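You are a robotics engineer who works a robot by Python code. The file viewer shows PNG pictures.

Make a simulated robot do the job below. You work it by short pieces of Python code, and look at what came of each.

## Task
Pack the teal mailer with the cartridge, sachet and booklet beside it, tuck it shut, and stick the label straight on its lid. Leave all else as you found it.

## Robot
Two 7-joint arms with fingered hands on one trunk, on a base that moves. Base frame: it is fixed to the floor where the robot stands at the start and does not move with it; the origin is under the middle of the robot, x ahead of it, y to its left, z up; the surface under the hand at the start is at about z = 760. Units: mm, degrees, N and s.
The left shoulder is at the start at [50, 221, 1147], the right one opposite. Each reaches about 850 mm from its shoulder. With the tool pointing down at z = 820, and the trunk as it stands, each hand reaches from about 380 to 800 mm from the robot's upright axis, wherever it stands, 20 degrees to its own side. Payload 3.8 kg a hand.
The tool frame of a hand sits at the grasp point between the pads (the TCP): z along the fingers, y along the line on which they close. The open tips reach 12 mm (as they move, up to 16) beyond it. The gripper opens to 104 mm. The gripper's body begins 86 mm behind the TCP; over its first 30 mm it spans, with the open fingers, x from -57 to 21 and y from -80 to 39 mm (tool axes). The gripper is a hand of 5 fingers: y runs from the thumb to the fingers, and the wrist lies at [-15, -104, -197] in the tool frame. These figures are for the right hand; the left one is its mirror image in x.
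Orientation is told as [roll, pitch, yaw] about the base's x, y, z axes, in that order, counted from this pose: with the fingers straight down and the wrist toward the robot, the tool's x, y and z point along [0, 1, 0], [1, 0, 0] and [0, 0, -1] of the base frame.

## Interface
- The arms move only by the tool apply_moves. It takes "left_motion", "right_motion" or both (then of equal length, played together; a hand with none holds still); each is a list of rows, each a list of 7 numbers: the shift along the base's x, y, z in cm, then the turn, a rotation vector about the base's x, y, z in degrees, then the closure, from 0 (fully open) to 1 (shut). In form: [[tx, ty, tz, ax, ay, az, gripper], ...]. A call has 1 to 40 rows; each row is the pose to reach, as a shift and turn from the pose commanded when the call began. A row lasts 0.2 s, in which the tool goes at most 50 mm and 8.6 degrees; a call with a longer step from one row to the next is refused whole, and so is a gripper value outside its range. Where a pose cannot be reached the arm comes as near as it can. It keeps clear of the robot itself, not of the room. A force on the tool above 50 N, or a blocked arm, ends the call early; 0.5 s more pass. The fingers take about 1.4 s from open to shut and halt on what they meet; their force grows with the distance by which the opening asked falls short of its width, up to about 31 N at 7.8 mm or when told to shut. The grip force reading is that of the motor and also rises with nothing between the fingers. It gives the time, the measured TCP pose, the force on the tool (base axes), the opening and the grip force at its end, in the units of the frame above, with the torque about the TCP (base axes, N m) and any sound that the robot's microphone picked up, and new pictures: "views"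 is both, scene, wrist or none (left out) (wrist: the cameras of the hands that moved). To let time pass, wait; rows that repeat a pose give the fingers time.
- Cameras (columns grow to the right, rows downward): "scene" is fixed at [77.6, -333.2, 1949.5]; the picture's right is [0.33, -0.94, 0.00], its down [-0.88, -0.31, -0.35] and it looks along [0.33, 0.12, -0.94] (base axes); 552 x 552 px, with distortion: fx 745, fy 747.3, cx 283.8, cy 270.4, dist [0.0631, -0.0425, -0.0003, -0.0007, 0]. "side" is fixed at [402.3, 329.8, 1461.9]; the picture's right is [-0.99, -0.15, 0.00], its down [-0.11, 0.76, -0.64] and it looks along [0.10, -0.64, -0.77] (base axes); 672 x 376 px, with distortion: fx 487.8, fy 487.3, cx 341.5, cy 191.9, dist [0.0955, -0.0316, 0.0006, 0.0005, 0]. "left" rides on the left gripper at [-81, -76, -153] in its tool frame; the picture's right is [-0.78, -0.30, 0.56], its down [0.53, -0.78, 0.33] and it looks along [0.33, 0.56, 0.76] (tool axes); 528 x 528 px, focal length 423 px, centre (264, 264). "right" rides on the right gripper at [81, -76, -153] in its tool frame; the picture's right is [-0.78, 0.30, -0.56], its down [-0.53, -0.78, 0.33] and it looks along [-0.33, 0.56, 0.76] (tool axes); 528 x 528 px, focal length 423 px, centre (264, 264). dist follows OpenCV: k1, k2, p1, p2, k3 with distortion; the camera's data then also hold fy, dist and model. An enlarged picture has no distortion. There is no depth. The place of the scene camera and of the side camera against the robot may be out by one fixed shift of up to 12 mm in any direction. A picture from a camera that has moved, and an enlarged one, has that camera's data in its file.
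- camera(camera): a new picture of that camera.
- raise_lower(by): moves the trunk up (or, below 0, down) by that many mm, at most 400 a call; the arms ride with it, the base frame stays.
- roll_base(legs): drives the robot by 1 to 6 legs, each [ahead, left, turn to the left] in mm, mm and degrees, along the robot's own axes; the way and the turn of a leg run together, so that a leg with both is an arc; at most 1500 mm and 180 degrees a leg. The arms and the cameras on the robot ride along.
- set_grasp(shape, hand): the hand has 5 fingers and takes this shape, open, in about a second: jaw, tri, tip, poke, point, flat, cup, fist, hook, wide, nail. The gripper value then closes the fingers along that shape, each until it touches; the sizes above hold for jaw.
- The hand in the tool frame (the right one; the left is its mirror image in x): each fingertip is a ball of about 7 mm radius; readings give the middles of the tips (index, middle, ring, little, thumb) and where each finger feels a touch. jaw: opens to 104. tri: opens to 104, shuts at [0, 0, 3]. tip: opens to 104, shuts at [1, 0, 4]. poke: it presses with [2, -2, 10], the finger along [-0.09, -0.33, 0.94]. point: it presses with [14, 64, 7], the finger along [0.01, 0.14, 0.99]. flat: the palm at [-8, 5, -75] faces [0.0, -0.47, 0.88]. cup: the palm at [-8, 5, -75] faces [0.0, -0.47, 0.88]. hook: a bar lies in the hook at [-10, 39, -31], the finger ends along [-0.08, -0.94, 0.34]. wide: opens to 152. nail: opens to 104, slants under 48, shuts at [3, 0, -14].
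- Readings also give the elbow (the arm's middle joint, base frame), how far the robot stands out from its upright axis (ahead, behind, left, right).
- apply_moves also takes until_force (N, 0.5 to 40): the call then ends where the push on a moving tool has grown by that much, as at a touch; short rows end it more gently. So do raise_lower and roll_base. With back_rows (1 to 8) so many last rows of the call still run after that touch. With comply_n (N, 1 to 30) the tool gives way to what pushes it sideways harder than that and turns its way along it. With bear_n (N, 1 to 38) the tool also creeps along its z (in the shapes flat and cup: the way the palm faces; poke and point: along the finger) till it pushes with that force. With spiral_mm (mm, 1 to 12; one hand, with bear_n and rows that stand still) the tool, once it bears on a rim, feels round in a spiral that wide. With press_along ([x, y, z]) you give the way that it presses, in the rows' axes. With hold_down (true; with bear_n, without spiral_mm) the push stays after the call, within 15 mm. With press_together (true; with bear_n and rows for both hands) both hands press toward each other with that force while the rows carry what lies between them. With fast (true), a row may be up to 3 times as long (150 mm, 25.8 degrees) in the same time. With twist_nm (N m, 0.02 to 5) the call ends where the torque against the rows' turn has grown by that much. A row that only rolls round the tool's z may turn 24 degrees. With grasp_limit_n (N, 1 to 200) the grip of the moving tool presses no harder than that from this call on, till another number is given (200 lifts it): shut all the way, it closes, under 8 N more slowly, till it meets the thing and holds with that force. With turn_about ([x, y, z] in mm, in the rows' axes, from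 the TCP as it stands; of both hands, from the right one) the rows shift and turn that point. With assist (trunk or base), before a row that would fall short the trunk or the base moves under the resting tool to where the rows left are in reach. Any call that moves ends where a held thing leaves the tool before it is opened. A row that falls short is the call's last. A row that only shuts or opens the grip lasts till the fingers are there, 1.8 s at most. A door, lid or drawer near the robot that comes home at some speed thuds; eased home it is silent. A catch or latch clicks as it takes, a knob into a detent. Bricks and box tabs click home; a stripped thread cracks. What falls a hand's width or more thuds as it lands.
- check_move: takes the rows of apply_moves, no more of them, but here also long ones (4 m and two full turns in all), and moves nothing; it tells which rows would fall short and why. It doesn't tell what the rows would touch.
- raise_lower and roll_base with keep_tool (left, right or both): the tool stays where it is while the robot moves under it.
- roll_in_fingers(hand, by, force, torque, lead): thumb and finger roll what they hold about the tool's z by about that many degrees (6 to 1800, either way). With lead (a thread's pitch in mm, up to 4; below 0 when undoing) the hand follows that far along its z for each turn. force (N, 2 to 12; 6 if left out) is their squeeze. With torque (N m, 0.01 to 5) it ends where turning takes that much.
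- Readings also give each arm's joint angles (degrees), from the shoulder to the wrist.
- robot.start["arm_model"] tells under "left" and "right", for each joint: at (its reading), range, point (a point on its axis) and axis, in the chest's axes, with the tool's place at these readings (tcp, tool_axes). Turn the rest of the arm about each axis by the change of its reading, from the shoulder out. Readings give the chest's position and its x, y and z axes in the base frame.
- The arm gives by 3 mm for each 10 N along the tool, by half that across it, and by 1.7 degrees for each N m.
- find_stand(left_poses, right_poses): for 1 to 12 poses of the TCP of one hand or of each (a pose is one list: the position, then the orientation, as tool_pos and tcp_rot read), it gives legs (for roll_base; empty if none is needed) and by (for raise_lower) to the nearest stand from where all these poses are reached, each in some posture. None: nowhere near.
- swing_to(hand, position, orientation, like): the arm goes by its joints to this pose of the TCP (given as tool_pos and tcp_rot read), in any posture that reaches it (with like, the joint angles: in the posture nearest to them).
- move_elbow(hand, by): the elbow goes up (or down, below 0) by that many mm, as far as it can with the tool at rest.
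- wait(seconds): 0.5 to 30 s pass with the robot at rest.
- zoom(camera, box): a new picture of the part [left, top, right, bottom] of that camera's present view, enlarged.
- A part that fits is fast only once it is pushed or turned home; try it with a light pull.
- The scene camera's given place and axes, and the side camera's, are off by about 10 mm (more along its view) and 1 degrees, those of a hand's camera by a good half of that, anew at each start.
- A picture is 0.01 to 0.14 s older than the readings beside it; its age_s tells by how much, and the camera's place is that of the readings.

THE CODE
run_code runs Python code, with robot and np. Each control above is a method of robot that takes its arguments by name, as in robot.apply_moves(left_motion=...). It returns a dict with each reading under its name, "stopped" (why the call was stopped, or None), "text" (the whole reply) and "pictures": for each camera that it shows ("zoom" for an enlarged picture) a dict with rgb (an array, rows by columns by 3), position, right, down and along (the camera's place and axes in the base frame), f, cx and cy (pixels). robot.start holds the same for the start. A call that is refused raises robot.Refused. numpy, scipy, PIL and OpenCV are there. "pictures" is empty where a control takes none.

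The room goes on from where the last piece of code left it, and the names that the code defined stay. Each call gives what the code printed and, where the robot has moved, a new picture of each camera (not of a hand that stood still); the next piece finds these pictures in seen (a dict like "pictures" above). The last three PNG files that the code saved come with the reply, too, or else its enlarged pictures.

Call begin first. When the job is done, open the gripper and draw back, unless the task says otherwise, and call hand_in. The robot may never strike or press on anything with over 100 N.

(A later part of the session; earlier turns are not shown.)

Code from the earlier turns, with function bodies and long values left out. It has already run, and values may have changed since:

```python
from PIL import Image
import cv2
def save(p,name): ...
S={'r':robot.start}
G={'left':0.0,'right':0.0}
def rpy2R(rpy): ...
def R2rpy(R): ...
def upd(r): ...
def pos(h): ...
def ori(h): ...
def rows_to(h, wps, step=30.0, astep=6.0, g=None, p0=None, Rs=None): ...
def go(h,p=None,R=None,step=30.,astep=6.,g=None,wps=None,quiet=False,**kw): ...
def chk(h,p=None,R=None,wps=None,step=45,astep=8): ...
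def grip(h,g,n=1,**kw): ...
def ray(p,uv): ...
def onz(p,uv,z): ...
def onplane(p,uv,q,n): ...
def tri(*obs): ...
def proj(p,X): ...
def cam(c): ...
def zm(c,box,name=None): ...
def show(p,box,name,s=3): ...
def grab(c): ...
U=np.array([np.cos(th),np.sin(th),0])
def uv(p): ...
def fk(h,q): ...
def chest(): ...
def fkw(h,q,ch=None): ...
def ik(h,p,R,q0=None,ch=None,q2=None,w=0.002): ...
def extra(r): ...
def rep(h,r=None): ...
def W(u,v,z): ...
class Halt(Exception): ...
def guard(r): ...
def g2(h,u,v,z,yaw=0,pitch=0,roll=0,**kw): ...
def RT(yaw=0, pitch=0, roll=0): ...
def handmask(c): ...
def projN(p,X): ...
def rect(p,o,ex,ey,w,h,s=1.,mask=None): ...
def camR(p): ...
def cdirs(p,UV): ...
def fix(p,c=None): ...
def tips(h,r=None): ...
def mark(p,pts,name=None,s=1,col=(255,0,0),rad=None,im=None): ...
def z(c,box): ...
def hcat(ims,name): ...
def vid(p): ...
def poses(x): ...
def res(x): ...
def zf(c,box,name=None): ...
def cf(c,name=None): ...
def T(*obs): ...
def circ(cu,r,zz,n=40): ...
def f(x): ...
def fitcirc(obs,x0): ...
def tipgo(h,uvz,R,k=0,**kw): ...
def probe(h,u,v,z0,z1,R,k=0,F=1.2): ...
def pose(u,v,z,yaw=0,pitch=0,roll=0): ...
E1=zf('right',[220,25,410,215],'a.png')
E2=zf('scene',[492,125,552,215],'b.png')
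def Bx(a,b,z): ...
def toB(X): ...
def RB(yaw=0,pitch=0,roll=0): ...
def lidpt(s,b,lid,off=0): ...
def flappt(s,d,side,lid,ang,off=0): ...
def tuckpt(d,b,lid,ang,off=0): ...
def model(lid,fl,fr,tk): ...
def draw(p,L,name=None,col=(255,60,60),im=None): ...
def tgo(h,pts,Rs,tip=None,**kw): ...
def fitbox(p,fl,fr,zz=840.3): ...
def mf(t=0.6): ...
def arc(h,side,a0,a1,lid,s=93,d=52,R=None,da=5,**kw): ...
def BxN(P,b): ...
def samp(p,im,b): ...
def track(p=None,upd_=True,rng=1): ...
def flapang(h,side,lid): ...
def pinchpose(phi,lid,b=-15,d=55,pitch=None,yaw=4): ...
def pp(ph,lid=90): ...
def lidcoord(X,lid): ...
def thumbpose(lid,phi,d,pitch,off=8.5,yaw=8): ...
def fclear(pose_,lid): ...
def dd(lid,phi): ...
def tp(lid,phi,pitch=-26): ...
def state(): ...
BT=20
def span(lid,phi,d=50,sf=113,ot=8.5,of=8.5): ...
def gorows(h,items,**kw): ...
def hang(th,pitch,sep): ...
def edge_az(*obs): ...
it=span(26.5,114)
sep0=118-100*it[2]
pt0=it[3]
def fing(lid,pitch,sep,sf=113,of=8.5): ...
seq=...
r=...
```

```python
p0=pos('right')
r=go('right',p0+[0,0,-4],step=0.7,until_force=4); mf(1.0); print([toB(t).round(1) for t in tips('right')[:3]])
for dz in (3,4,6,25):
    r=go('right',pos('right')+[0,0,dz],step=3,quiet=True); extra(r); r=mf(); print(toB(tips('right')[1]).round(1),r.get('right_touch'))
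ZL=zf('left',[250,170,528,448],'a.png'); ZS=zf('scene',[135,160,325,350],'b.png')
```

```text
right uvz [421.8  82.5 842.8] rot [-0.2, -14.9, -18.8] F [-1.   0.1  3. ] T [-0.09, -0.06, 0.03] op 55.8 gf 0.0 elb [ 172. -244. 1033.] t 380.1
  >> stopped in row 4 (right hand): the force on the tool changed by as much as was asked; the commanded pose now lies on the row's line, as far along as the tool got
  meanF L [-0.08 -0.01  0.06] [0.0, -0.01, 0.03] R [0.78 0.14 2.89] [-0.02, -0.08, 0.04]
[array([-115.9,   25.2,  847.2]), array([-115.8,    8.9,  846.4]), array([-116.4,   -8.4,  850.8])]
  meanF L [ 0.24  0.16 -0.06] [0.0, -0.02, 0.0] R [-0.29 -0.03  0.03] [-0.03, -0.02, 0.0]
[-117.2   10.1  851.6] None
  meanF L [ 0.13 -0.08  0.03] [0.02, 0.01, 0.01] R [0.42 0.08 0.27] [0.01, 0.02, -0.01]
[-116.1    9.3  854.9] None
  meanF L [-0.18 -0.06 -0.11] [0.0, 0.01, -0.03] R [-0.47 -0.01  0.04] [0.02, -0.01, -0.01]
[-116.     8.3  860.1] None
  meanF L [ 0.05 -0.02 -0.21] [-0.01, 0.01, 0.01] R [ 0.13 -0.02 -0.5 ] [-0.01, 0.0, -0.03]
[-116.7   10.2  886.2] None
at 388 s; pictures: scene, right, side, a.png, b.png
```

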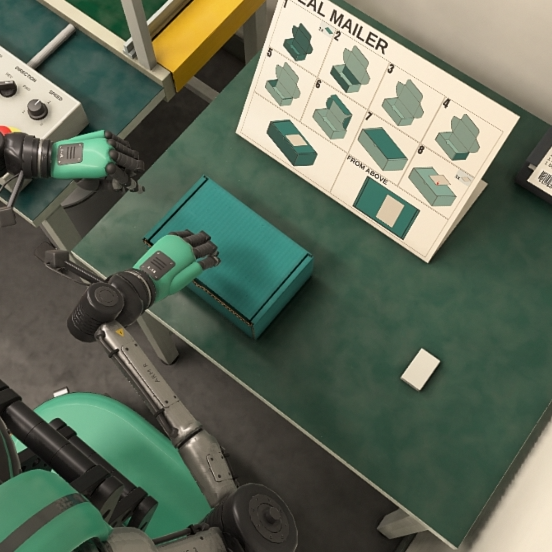

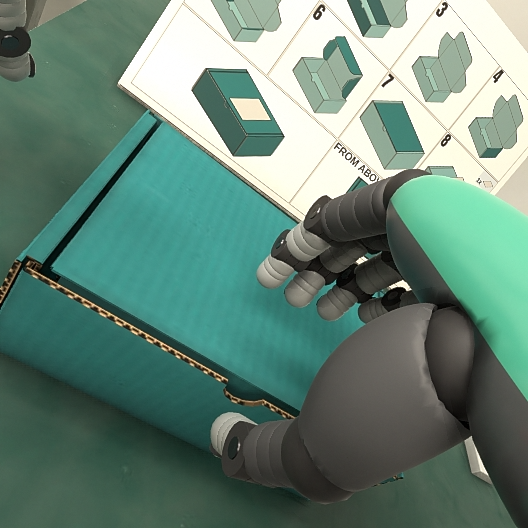

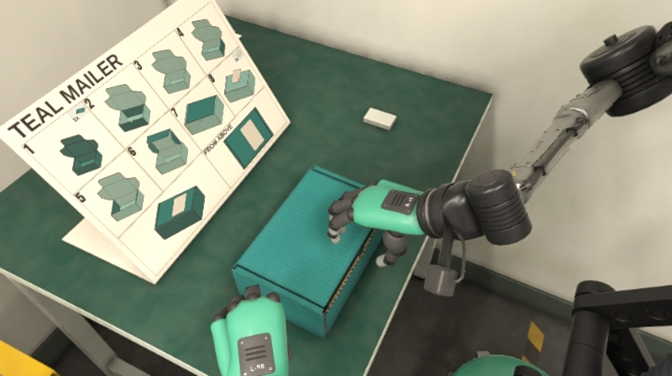

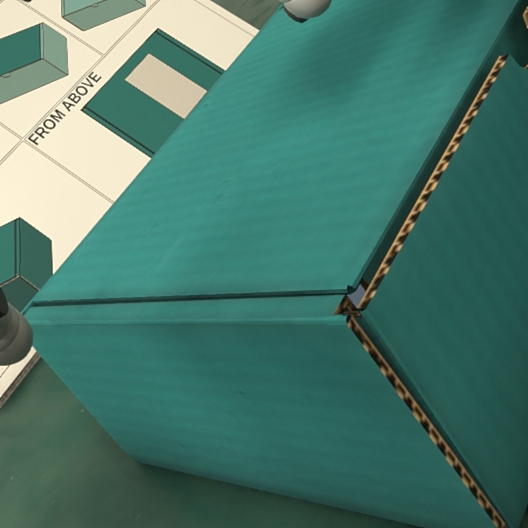

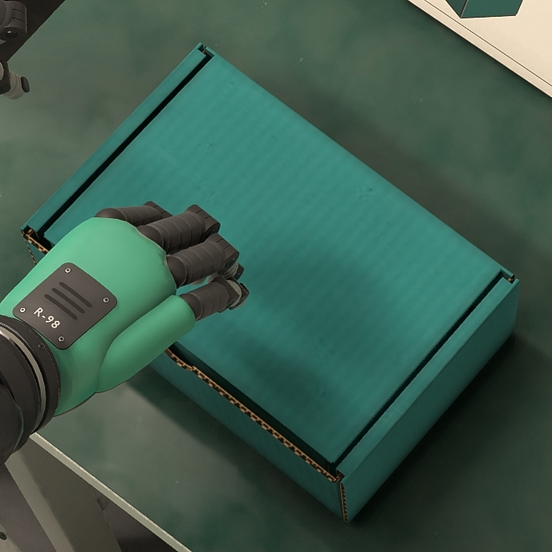

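```python
guard(go('left',W(440,310,960),RT(-20,-10)))
guard(go('right',W(520,-60,930),RT(10,-25)))
q=cf('right'); save(q,'a.png')
REF2=zf('scene',[115,110,355,360],'b.png')
```

```text
left uvz [438.8 310.4 961.5] rot [-0.1, -10.2, -37.7] F [ 0.2  0.7 -0.4] T [0.01, -0.01, -0.05] op 0.0 gf 0.0 elb [  96.  589. 1255.] t 390.0
right uvz [519.3 -61.8 930.3] rot [0.2, -24.8, -7.5] F [-0.   0.1  0. ] T [-0.04, -0.04, 0.0] op 56.4 gf 0.0 elb [ 147. -366. 1122.] t 391.7
at 392 s; pictures: scene, right, left, side, a.png, b.png
```

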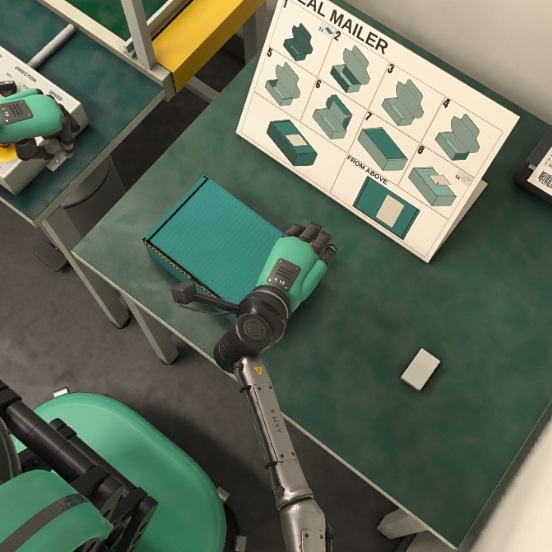

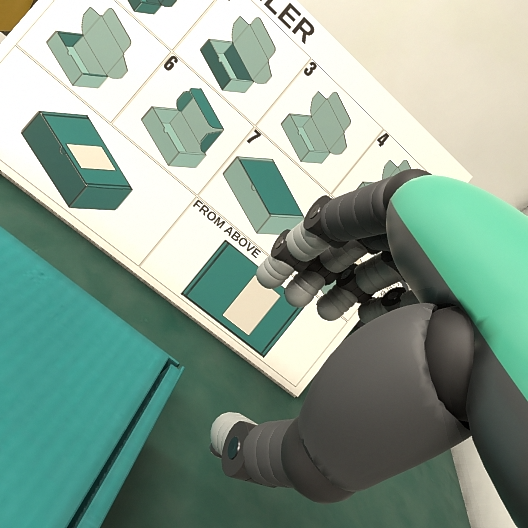

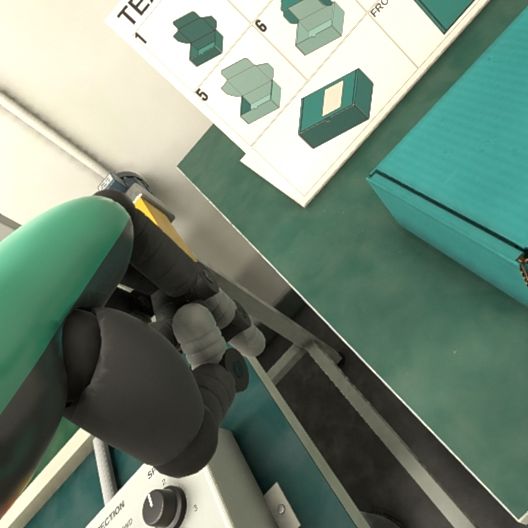

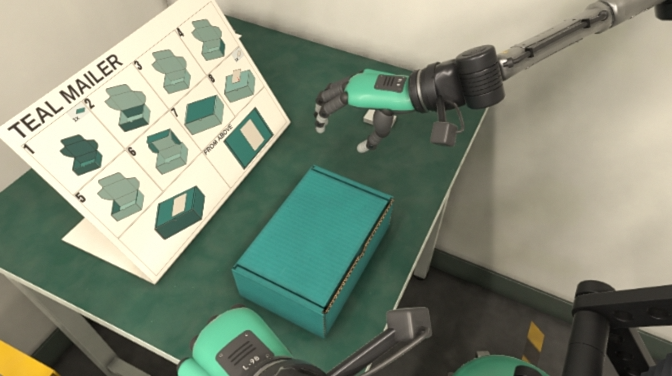

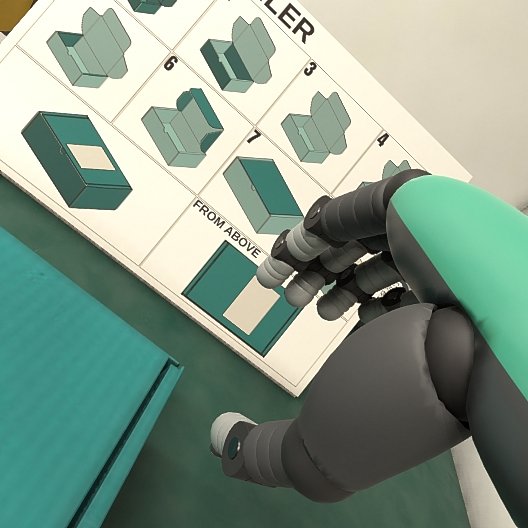

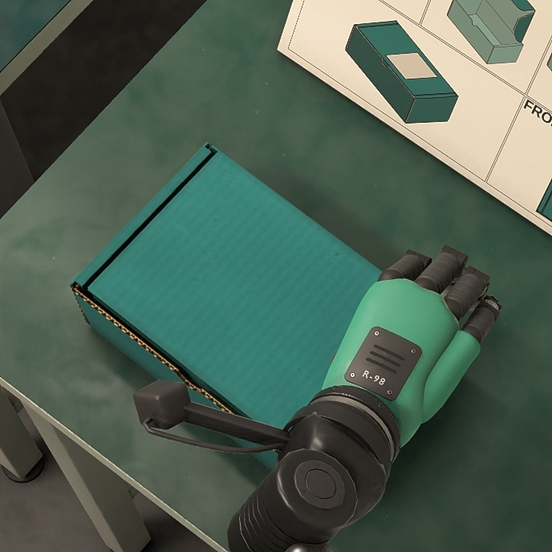

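```python
r=upd(robot.move_elbow(hand='right',by=-120)); rep('right')
r=upd(robot.move_elbow(hand='left',by=-120)); rep('left')
guard(go('right',W(560,-190,900),RT(5,-15)))
q=cf('right')
c=proj(q,W(720,-80,810)); print(c)
ZD=zf('right',[max(0,c[0]-110),max(0,c[1]-110),max(0,c[0]-110)+220,max(0,c[1]-110)+220],'a.png')
REF2=zf('scene',[125,160,325,360],'b.png')
```

```text
right uvz [519.2 -62.2 930. ] rot [0.2, -24.7, -7.6] F [ 0.7 -0.4 -0.4] T [0.0, 0.01, 0.02] op 56.4 gf 0.1 elb [  68. -271. 1003.] t 393.2
left uvz [438.9 310.1 960.5] rot [-0.1, -10.1, -37.7] F [ 0.5  0.5 -0.5] T [0.0, 0.03, -0.03] op 0.0 gf 0.1 elb [  50.  568. 1137.] t 396.1
right uvz [ 558.5 -188.4  899.1] rot [0.2, -15.0, -12.9] F [ 0.   0.2 -0.6] T [0.02, -0.03, 0.0] op 56.4 gf 0.0 elb [  94. -317. 1042.] t 397.6
[125.71 154.76]
at 398 s; pictures: scene, right, side, a.png, b.png
```

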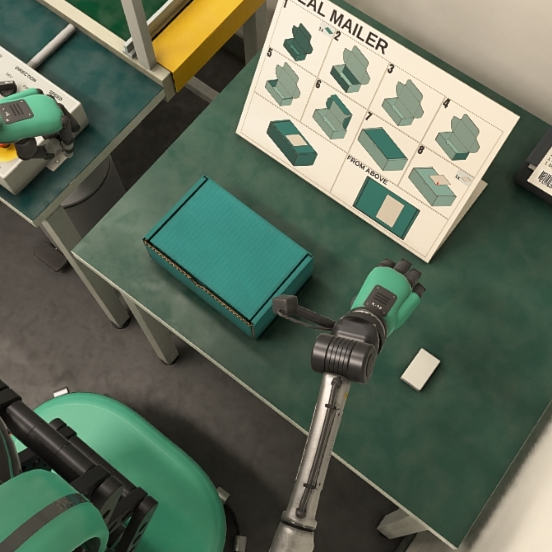

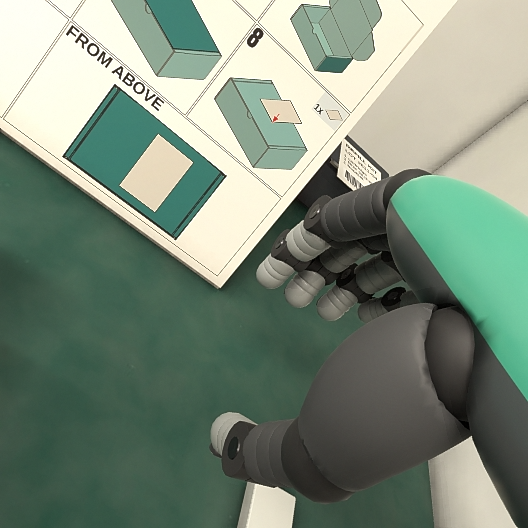

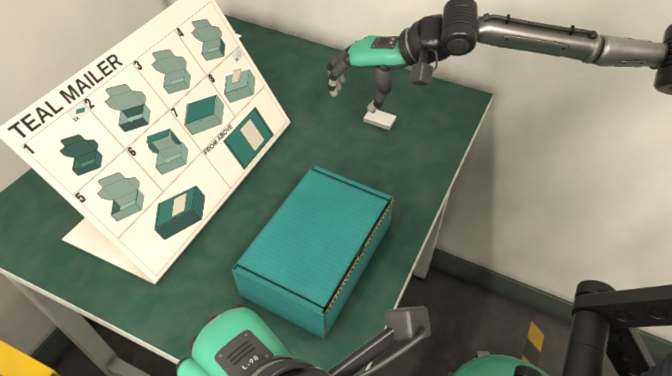

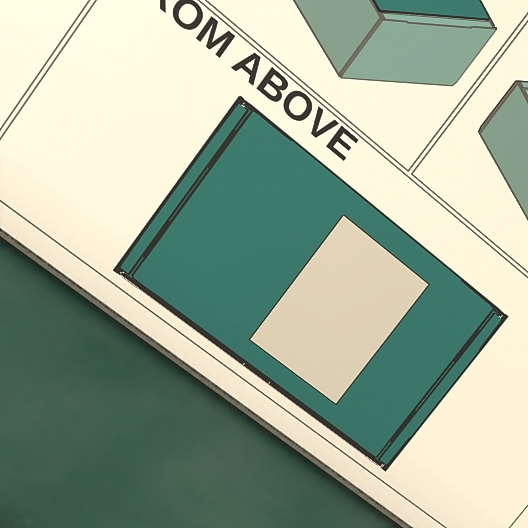

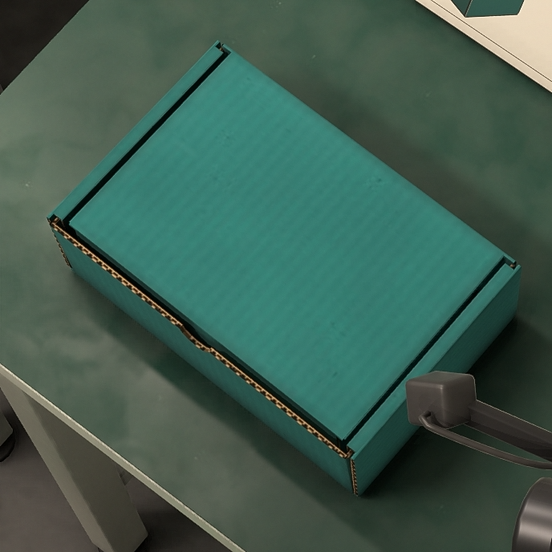

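```python
src=np.float32([(241,97),(507,316),(387,469),(114,270)])
cb=np.array([uv(onz(REF2,a,841.5)) for a in [(219,40),(522,266),(353,460),(47,218)]]); print(cb, [toB(W(*c)).round(1) for c in cb])
Wd=np.linalg.norm(cb[0]-cb[1]); Dp=np.linalg.norm(cb[0]-cb[3]); print(Wd,Dp,np.linalg.norm(cb[3]-cb[2]),np.linalg.norm(cb[1]-cb[2]))
Hm=cv2.getPerspectiveTransform(src,np.float32([(76,117),(76,-117),(-76,-117),(-76,117)]))
lab=cv2.perspectiveTransform(np.float32([[(344,215),(428,285),(336,404),(250,340)]]),Hm)[0]; print(lab,lab.mean(0))
im=rect(REF2,Bx(20,140,841.5),-(Bx(0,1,0)-Bx(0,0,0)),-(Bx(1,0,0)-Bx(0,0,0)),280,190,3); Image.fromarray(im).save('a.png')
```

```text
[[579.57 171.21 841.5 ]
 [572.2  -61.78 841.5 ]
 [420.54 -56.25 841.5 ]
 [427.95 176.25 841.5 ]] [array([  4.3, 114.4, 841.5]), array([   3. , -118.7,  841.5]), array([-148.7, -117.2,  841.5]), array([-147.4,  115.4,  841.5])]
233.10624809478583 151.70763280840626 232.61849092114468 151.76420031324628
[[ 57.35  18.48]
 [ 56.26 -57.34]
 [-58.55 -57.27]
 [-58.29  18.2 ]] [ -0.81 -19.48]
at 398 s; pictures: a.png
```

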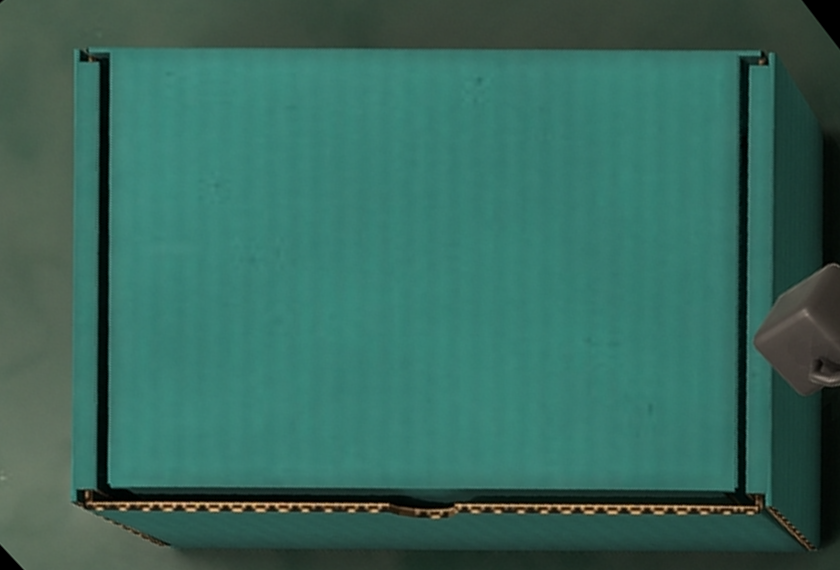

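```python
BOXC=np.array([500.06,57.35]); BOXYAW=-1.9
guard(go('left',W(500,220,1000),RT(-5,-10)))
guard(go('right',W(580,-270,900),RT(8,-30)))
r=upd(robot.set_grasp(shape='tri',hand='right')); G['right']=0.0
r=grip('right',0.72); print(r['right_fingertips'])
r=upd(robot.move_elbow(hand='right',by=-60)); rep('right')
r=upd(robot.roll_base(legs=[[105,0,0]])); rep('right'); rep('left'); guard(r)
guard(go('right',W(760,-295,880),RT(10,-45)))
r=upd(robot.raise_lower(by=-110,keep_tool='both')); rep('right'); rep('left'); guard(r); print(uv(r['chest position']))
```

```text
left uvz [500.  219.3 998.2] rot [-0.1, -9.9, -22.5] F [-0.1  0.4 -0.6] T [0.02, 0.01, 0.03] op 0.0 gf 0.0 elb [ 152.  463. 1053.] t 399.5
right uvz [ 580.8 -273.   900.7] rot [-0.3, -30.0, -9.4] F [-0.7 -0.   0.4] T [0.0, 0.0, -0.01] op 56.4 gf 0.0 elb [  74. -354. 1073.] t 400.5
right uvz [ 580.6 -272.6  900.9] rot [-0.4, -29.9, -9.4] F [-0.5  0.4  0.9] T [0.03, -0.04, 0.0] op 28.8 gf 0.1 elb [  72. -354. 1069.] t 403.1
[[9.2, 21.6, 4.1], [-8.8, 22.2, 3.1], [-25.3, -6.8, -55.4], [-36.5, -8.5, -62.2], [0.1, -20.9, 2.8]]
right uvz [ 581.2 -272.5  899.5] rot [-0.4, -29.9, -9.3] F [ 0.4 -0.3  0.1] T [0.02, -0.03, 0.01] op 28.9 gf 0.1 elb [  66. -289. 1014.] t 404.2
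right uvz [ 683.7 -272.3  900.8] rot [-0.3, -30.3, -9.5] F [-0.1  0.4  0.2] T [0.01, 0.01, -0.03] op 28.9 gf 0.0 elb [ 173. -292. 1015.] t 405.9
left uvz [ 604.1  217.8 1000.7] rot [-0.1, -10.0, -22.5] F [ 0.2 -0.2 -0.3] T [-0.03, -0.04, 0.05] op 0.0 gf 0.1 elb [ 254.  464. 1053.] t 405.9
right uvz [ 759.6 -297.5  878.5] rot [0.2, -44.7, -7.6] F [-0.3 -0.4  0.6] T [0.0, -0.03, -0.01] op 28.9 gf 0.1 elb [ 248. -248. 1018.] t 407.0
right uvz [ 761.3 -297.1  880.5] rot [0.2, -45.1, -7.7] F [ 0.9 -0.2 -0.5] T [0.0, 0.0, 0.01] op 28.9 gf 0.0 elb [ 223. -334.  940.] t 409.4
left uvz [ 605.4  217.  1000.2] rot [-0.1, -9.9, -22.5] F [-0.3 -0.2 -0.1] T [0.0, 0.01, 0.03] op 0.0 gf 0.0 elb [331. 452. 958.] t 409.4
[ 116.49   81.23 1152.5 ]
at 409 s; pictures: scene, right, left, side
```

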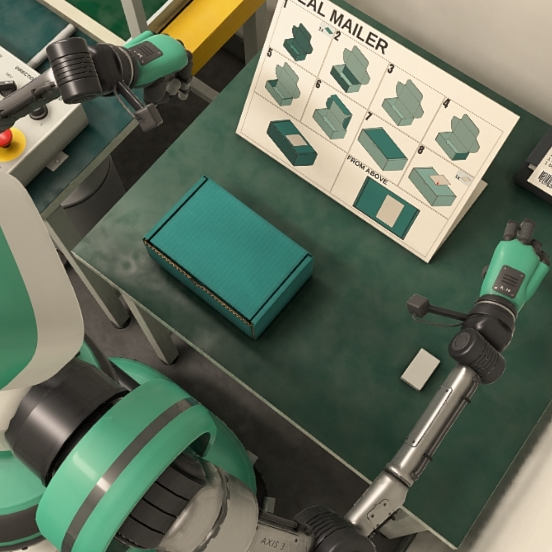

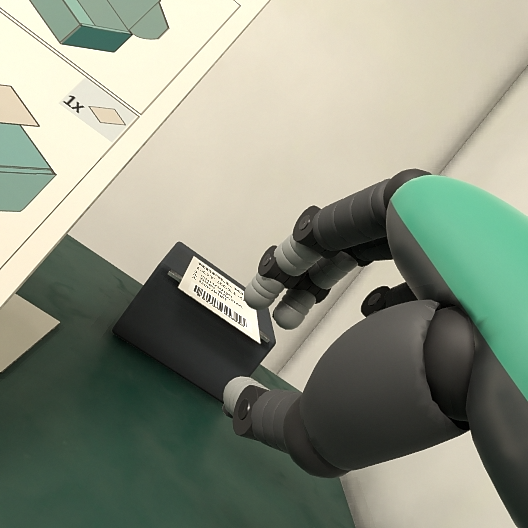

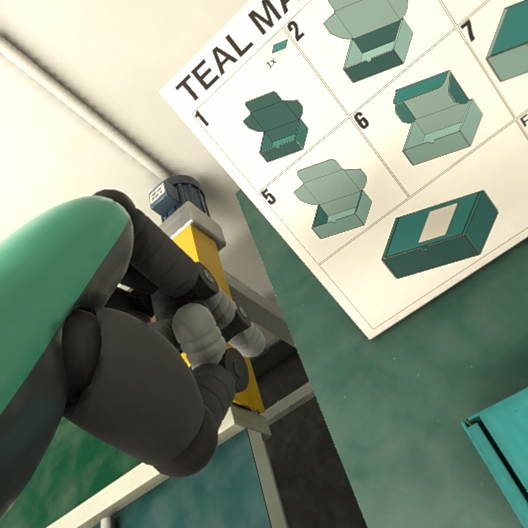

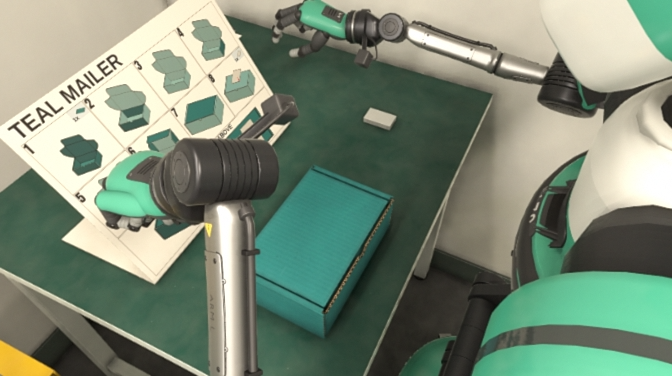

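```python
r=upd(robot.move_elbow(hand='left',by=140)); rep('left')
Rl=RT(13,-62)
M1=zf('right',[100,220,300,420],'a.png')
chk('right',wps=[(W(850,-310,850),Rl),(W(880,-308,836),Rl),(W(914,-300,835),Rl)])
```

```text
left uvz [605.  217.5 999.6] rot [0.0, -9.9, -22.5] F [-0.3 -0.1  0.4] T [-0.03, 0.01, -0.01] op 0.0 gf 0.0 elb [ 330.  533. 1098.] t 410.9
right hand would fall short: row 4, 5 (row 4: the arm is stretched; short by 19.0 mm and 0.0 degrees; the last pose is in reach with the trunk moved by -150.0 mm; with assist the robot looks for a place from which the rows are in reach)
right fingertips at the last pose, as now bent (base frame): [[794.0, -555.0, 855.0], [793.0, -573.0, 855.0], [726.0, -584.0, 857.0], [718.0, -594.0, 860.0], [772.0, -562.0, 816.0]]
at 411 s; pictures: scene, side, a.png
```

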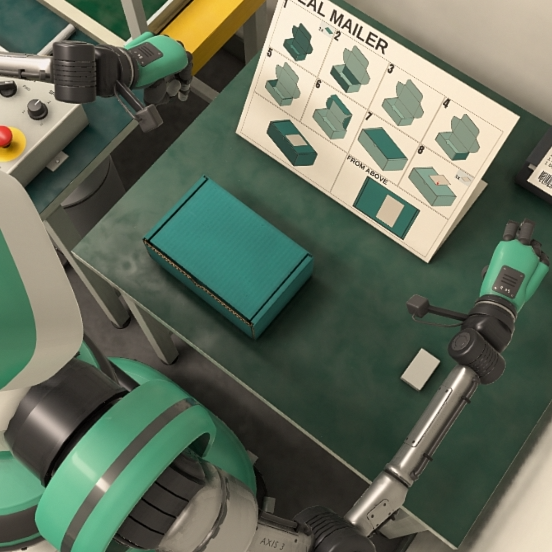

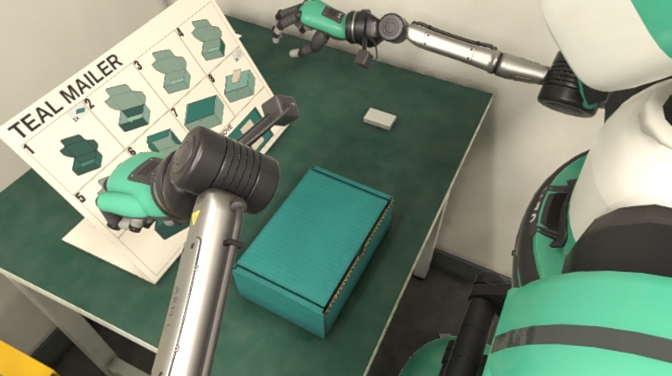

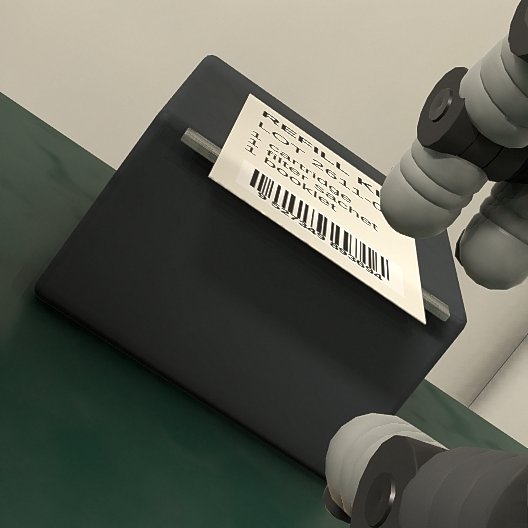

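```python
guard(go('right',W(845,-312,860),Rl,step=20))
for k in range(2):
    r=upd(robot.raise_lower(by=-55,keep_tool='both')); rep('right'); rep('left'); guard(r); print(uv(r['chest position']),r['stands out'])
    if uv(r['left_elbow'])[2]<1000: r=upd(robot.move_elbow(hand='left',by=80)); rep('left')
chk('right',wps=[(W(880,-308,836),Rl),(W(918,-300,835),Rl)])
```

```text
right uvz [ 845.4 -313.4  861.6] rot [0.0, -61.9, -4.6] F [-0.6 -0.2 -0.2] T [-0.01, -0.01, 0.0] op 28.9 gf 0.1 elb [ 344. -243.  946.] t 412.7
right uvz [ 844.3 -312.5  862.2] rot [-0.1, -61.9, -4.6] F [0.3 0.8 0.1] T [0.02, -0.01, 0.02] op 28.9 gf 0.1 elb [ 322. -263.  866.] t 414.2
left uvz [ 606.6  218.5 1000.4] rot [-0.1, -9.9, -22.6] F [ 0.2  0.6 -0.4] T [0.0, 0.0, -0.01] op 0.0 gf 0.1 elb [ 357.  530. 1055.] t 414.2
[ 136.64   81.53 1096.5 ] [767.0, 349.0, 523.0, 503.0]
right uvz [ 844.  -313.5  863.8] rot [-0.1, -61.9, -4.6] F [ 0.4 -0.6 -0.3] T [-0.04, -0.01, 0.0] op 28.9 gf 0.1 elb [ 314. -302.  810.] t 415.9
  >> the right forearm leant on something, up to 17 N | stopped: the arm was blocked (no touch is felt); the commanded pose is now the measured one
left uvz [ 605.   218.4 1000.8] rot [-0.1, -9.8, -22.6] F [-0.4 -0.  -0.4] T [0.0, 0.01, 0.02] op 0.0 gf 0.0 elb [ 396.  520. 1016.] t 415.9
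  >> the right forearm leant on something, up to 17 N | stopped: the arm was blocked (no touch is felt); the commanded pose is now the measured one
Traceback (most recent call last):
  File "code96", line 4, in <module>
    r=upd(robot.raise_lower(by=-55,keep_tool='both')); rep('right'); rep('left'); guard(r); print(uv(r['chest position']),r['stands out'])
                                                                                  ~~~~~^^^
  File "code11", line 4, in guard
    if r.get('stopped'): raise Halt(r['stopped'])
                         ^^^^^^^^^^^^^^^^^^^^^^^^
Halt: the arm was blocked (no touch is felt); the commanded pose is now the measured one
at 416 s; pictures: scene, right, side
```

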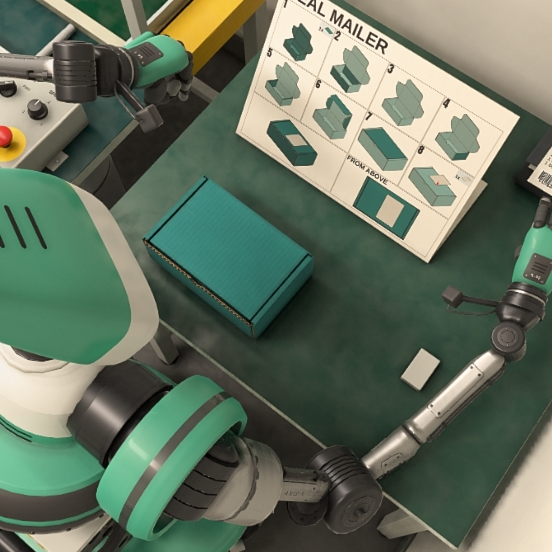

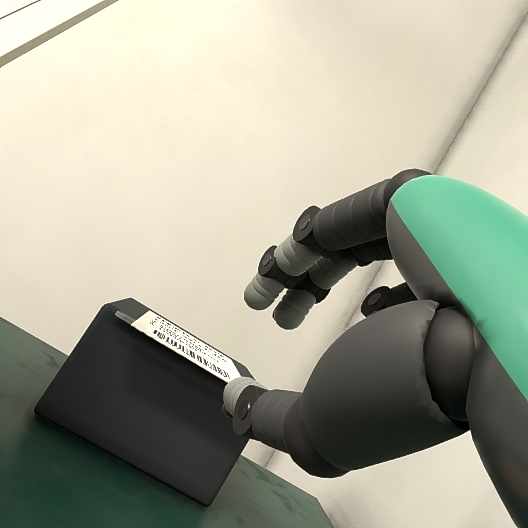

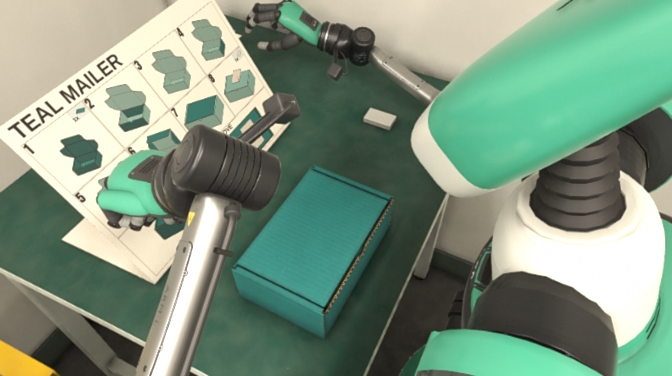

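```python
r=upd(robot.raise_lower(by=25,keep_tool='both')); rep('right'); print(uv(r['chest position']))
r=upd(robot.move_elbow(hand='right',by=40)); rep('right')
def guard(r):
    if r.get('stopped'): raise Halt(r['stopped'])
    if 'leant' in r['text']: raise Halt('leant')
    e=uv(r['right_elbow']); l=uv(r['left_elbow'])
    if e[1]<-400: raise Halt('elbow near wall')
    if e[2]<855 and e[0]>250: raise Halt('elbow low')
    if l[2]<970 and l[0]>280: raise Halt('left elbow low')
    return r
chk('right',wps=[(W(880,-308,836),Rl),(W(918,-300,835),Rl)])
q0=S['r']['right_joint angles']
for P in (W(880,-308,836),W(916,-300,835)):
    q0,e,pts=ik('right',P,Rl,q0=q0); print(q0.round(),round(e,1),uv(pts[3]).round(),uv(pts[5]).round())
```

```text
right uvz [ 844.2 -313.6  862.6] rot [0.2, -61.9, -4.6] F [ 0.2 -0.5  0. ] T [-0.01, 0.01, -0.02] op 28.9 gf 0.1 elb [ 318. -283.  832.] t 417.1
  >> the right forearm leant on something, up to 9 N
[ 149.37   80.43 1064.1 ]
right uvz [ 844.1 -313.8  863.1] rot [-0.1, -61.8, -4.6] F [-0.1 -0.1 -0.5] T [-0.01, -0.02, 0.01] op 28.9 gf 0.0 elb [ 306. -337.  866.] t 418.3
every row is in reach
right fingertips at the last pose, as now bent (base frame): [[799.0, -555.0, 853.0], [797.0, -573.0, 853.0], [731.0, -584.0, 855.0], [723.0, -595.0, 858.0], [777.0, -563.0, 815.0]]
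[  49.   34.  -13.   56.  150.  -25. -113.] 0.0 [ 346. -301.  867.] [ 666. -373.  836.]
[  60.   28.  -15.   40.  149.  -30. -118.] 0.0 [ 390. -275.  891.] [ 702. -365.  835.]
at 418 s; pictures: scene, side
```

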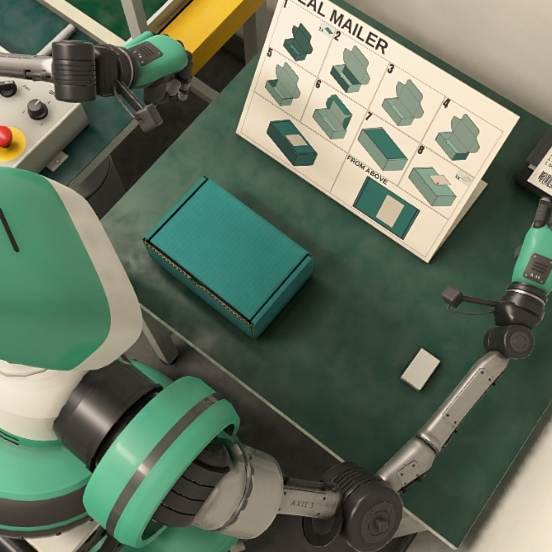

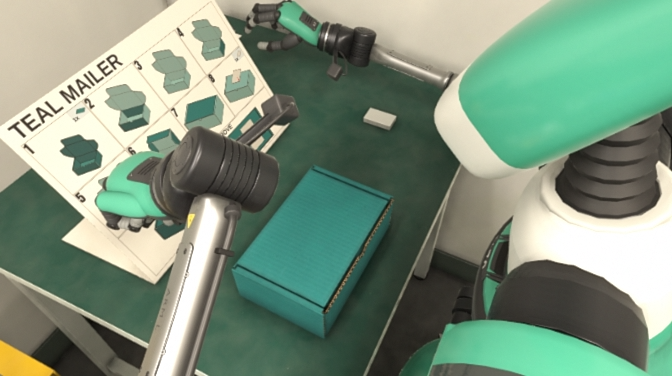

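```python
r=upd(robot.raise_lower(by=15,keep_tool='both')); rep('right')
r=upd(robot.move_elbow(hand='right',by=25)); rep('right')
guard(go('right',W(865,-310,845),Rl,step=10))
M2=zf('right',[90,230,310,450],'a.png')
chk('right',wps=[(W(918,-300,835),Rl)])
```

```text
right uvz [ 845.8 -313.8  862.5] rot [-0.1, -61.8, -4.6] F [ 0.  -0.7 -0.2] T [-0.01, 0.01, -0.03] op 28.9 gf 0.1 elb [ 306. -325.  880.] t 419.3
right uvz [ 843.3 -312.9  863.2] rot [-0.1, -62.0, -4.5] F [-0.3  0.6 -0.4] T [0.03, 0.02, -0.02] op 28.9 gf 0.0 elb [ 421. -127.  906.] t 421.8
right uvz [ 865.7 -310.8  845.8] rot [-0.1, -62.0, -4.6] F [-0.4  0.4  0.1] T [0.02, -0.02, 0.0] op 28.9 gf 0.0 elb [ 421. -150.  904.] t 423.7
every row is in reach
right fingertips at the last pose, as now bent (base frame): [[799.0, -556.0, 852.0], [798.0, -574.0, 852.0], [731.0, -584.0, 855.0], [723.0, -595.0, 857.0], [777.0, -563.0, 814.0]]
at 424 s; pictures: scene, right, side, a.png
```

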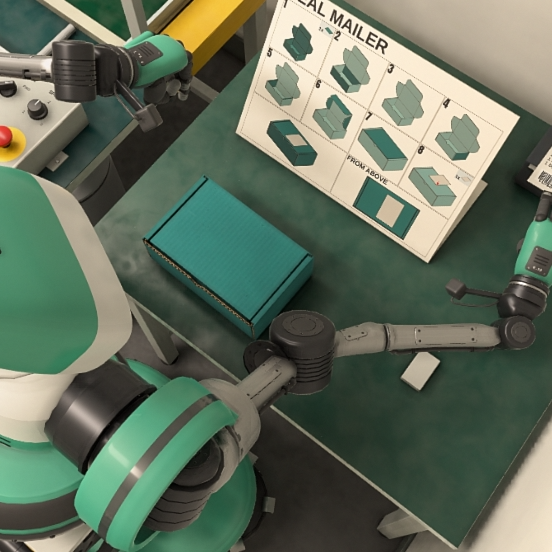

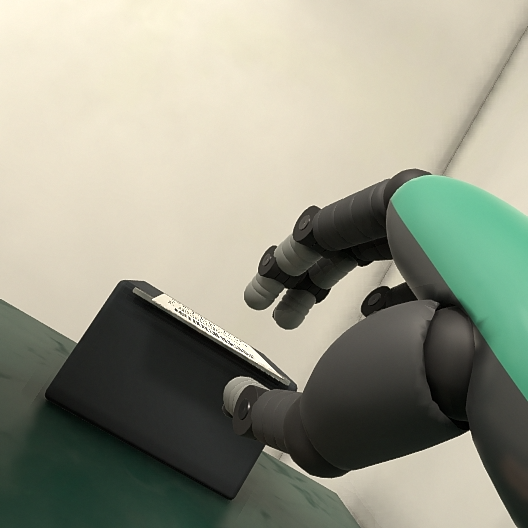

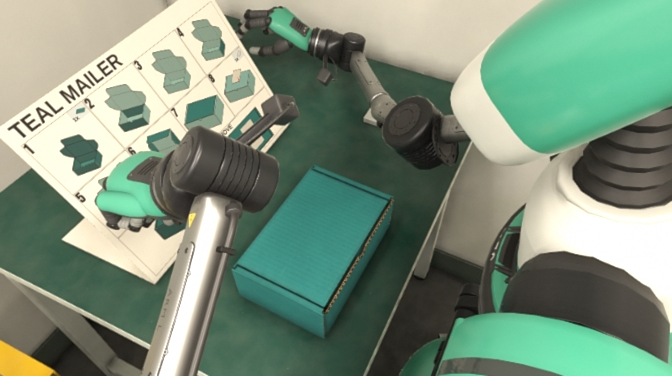

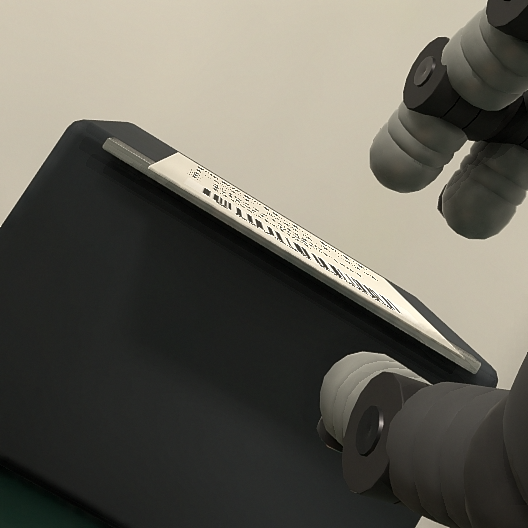

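```python
a=T((M2,(148,167)),(M1,(209,176)),(E1,(169,286)),(E2,(308,341)))
b=T((M2,(467,358)),(M1,(426,324)),(E1,(356,459)))
T((M2,(180,152)),(M1,(249,93)),(E1,(282,104)),(E2,(517,51)))
print('bar'); T((M2,(104,148)),(M1,(181,143)),(E1,(163,218))); T((M2,(478,374)),(M1,(446,321)),(E1,(393,440)))
print('M2 only',[uv(onplane(M2,px,W(903,0,0),U)) for px in [(148,167),(467,358)]])
```

```text
[ 899.7 -261.1  836.6] [0.2, 0.4, 0.8, 1.1]
[ 899.9 -336.7  837.3] [0.7, 0.4, 0.3]
[1014.1 -260.9  836.4] [0.6, 0.9, 0.9, 1.2]
bar
[ 924.5 -249.4  833. ] [0.4, 0.5, 0.4]
[ 924.7 -348.7  833.8] [0.7, 0.4, 0.3]
M2 only [array([ 903.  , -260.8 ,  836.49]), array([ 903.  , -338.31,  837.19])]
at 424 s; pictures: none, as the robot has not moved
```

```python
guard(go('right',W(885,-304,838.5),Rl,step=8))
r=go('right',W(911,-300,838.5),Rl,step=3,until_force=2); guard(r)
print(np.array([uv(t) for t in tips('right')])[[0,1,4]],r.get('right_touch'))
M3=zf('right',[110,230,350,470],'a.png')
```

```text
right uvz [ 885.7 -304.8  839. ] rot [-0.1, -62.0, -4.6] F [-0.2  0.5  0.4] T [-0.02, 0.0, -0.01] op 28.9 gf 0.1 elb [ 422. -166.  905.] t 424.7
right uvz [ 911.8 -297.8  838.4] rot [-0.1, -62.0, -4.6] F [ 0.3 -0.6 -0.1] T [0.02, -0.01, 0.0] op 28.9 gf 0.1 elb [ 430. -187.  928.] t 427.0
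[[ 923.19 -285.77  855.54]
 [ 927.99 -303.76  856.79]
 [ 904.69 -299.38  817.83]] None
at 427 s; pictures: scene, right, side, a.png
```

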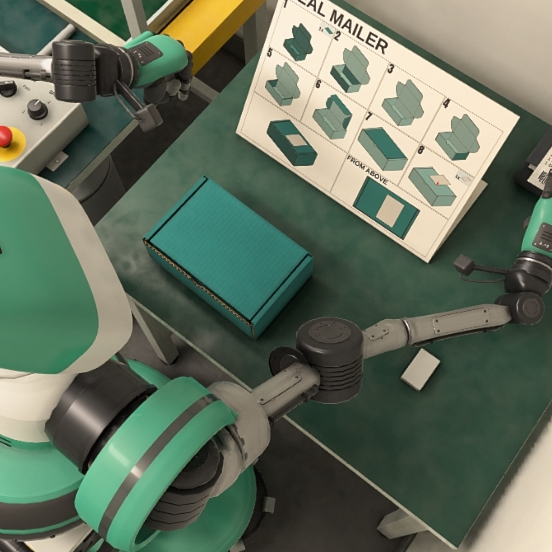

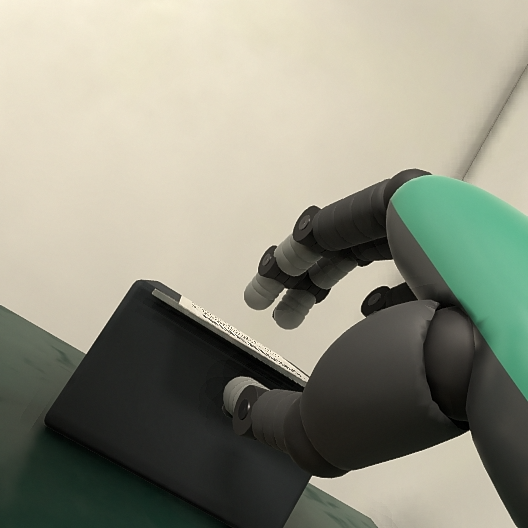

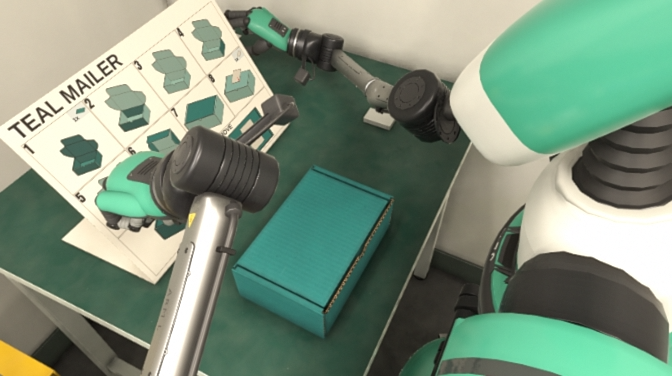

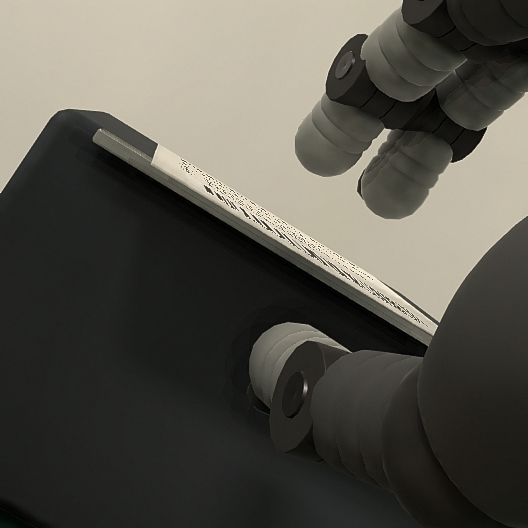

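```python
r=upd(robot.apply_moves(right_motion=[[0,-0.15,0,0,0,0,g] for g in (0.76,0.8,0.84,0.88,0.92,0.96,1.0,1.0)],grasp_limit_n=8)); G['right']=1.0; rep('right')
r=mf(); print(r['right_fingertips'],r.get('right_touch')); print(np.array([uv(t) for t in tips('right')])[[0,1,4]])
M3=zf('right',[110,230,350,470],'a.png'); zf('scene',[492,125,552,215],'b.png')
```

```text
right uvz [ 910.8 -300.7  839. ] rot [0.0, -62.0, -4.6] F [-0.5  0.2  0.9] T [0.0, -0.04, -0.01] op 4.5 gf 7.8 elb [ 432. -191.  928.] t 430.7
  meanF L [-0.27  0.16 -0.16] [-0.02, -0.01, 0.0] R [0.28 0.13 0.23] [-0.03, -0.09, 0.02]
[[8.9, 8.1, 2.9], [-9.4, 7.0, 2.7], [-24.8, -4.6, -65.5], [-36.9, -4.6, -71.3], [-0.4, -7.1, 1.6]] [[9.0, 2.3, 6.2], [-6.3, 4.3, 9.6], None, None, [-0.2, -2.3, -4.4]]
[[ 915.16 -290.3   844.89]
 [ 918.63 -308.28  844.01]
 [ 909.2  -301.23  832.08]]
at 431 s; pictures: scene, right, side, a.png, b.png
```

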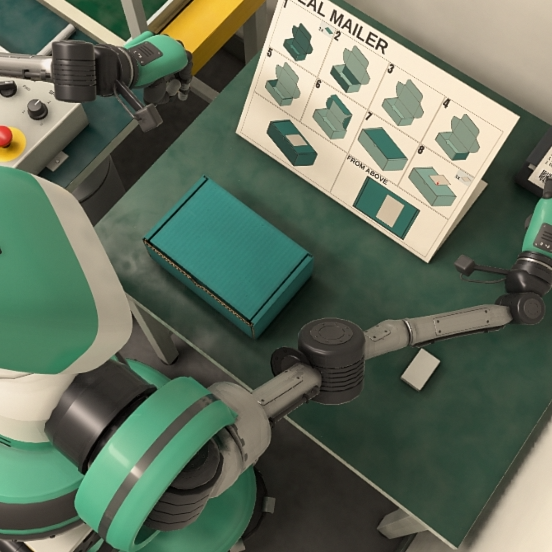

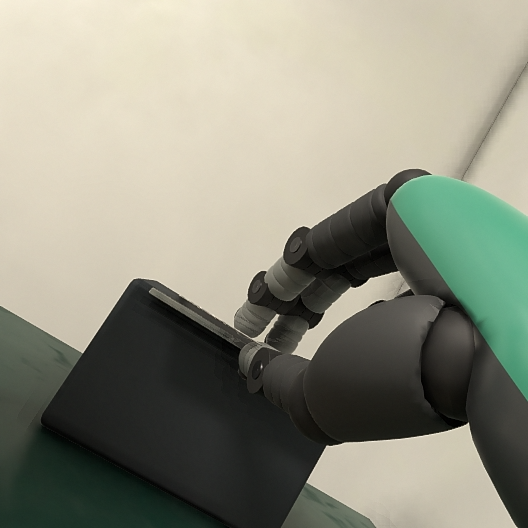

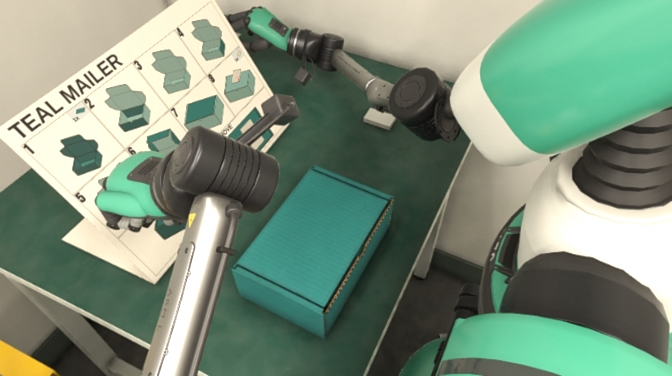

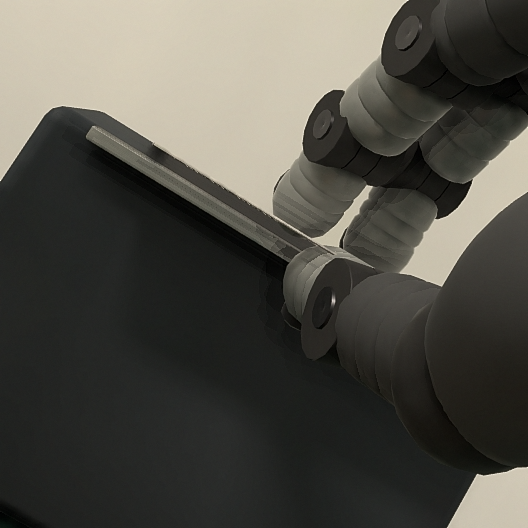

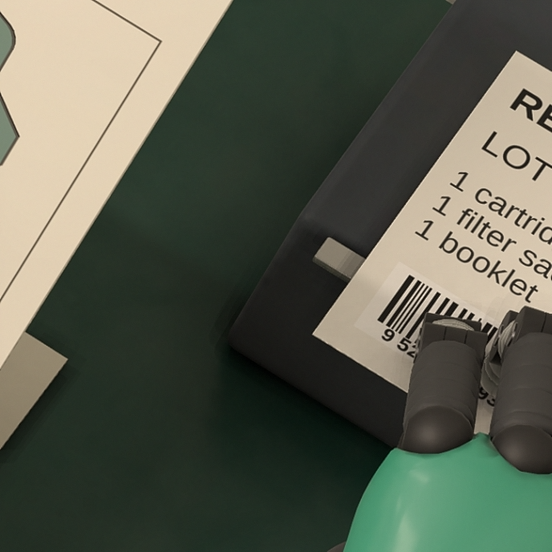

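```python
p0=pos('right')
r=go('right',p0+W(-18,0,4),step=1.5,until_force=4); r=mf(); print(r['right_fingertips'],r.get('right_touch'))
M3=zf('right',[110,230,350,470],'a.png'); zf('scene',[492,125,552,215],'b.png')
```

```text
right uvz [ 893.6 -300.6  843.2] rot [0.0, -62.0, -4.6] F [-0.3 -0.2  0.2] T [-0.01, -0.02, 0.02] op 3.9 gf 8.0 elb [ 427. -168.  911.] t 434.3
  meanF L [ 0.1   0.28 -0.02] [-0.03, 0.02, 0.01] R [ 0.25 -0.08  0.6 ] [0.0, -0.08, -0.01]
[[8.9, 8.1, 2.9], [-9.4, 7.0, 2.7], [-24.8, -4.6, -65.5], [-36.9, -4.6, -71.3], [-0.4, -7.1, 1.6]] [[9.2, 3.2, 4.3], [-6.6, 3.8, 7.3], None, None, [0.9, -2.7, -3.5]]
at 435 s; pictures: scene, right, side, a.png, b.png
```

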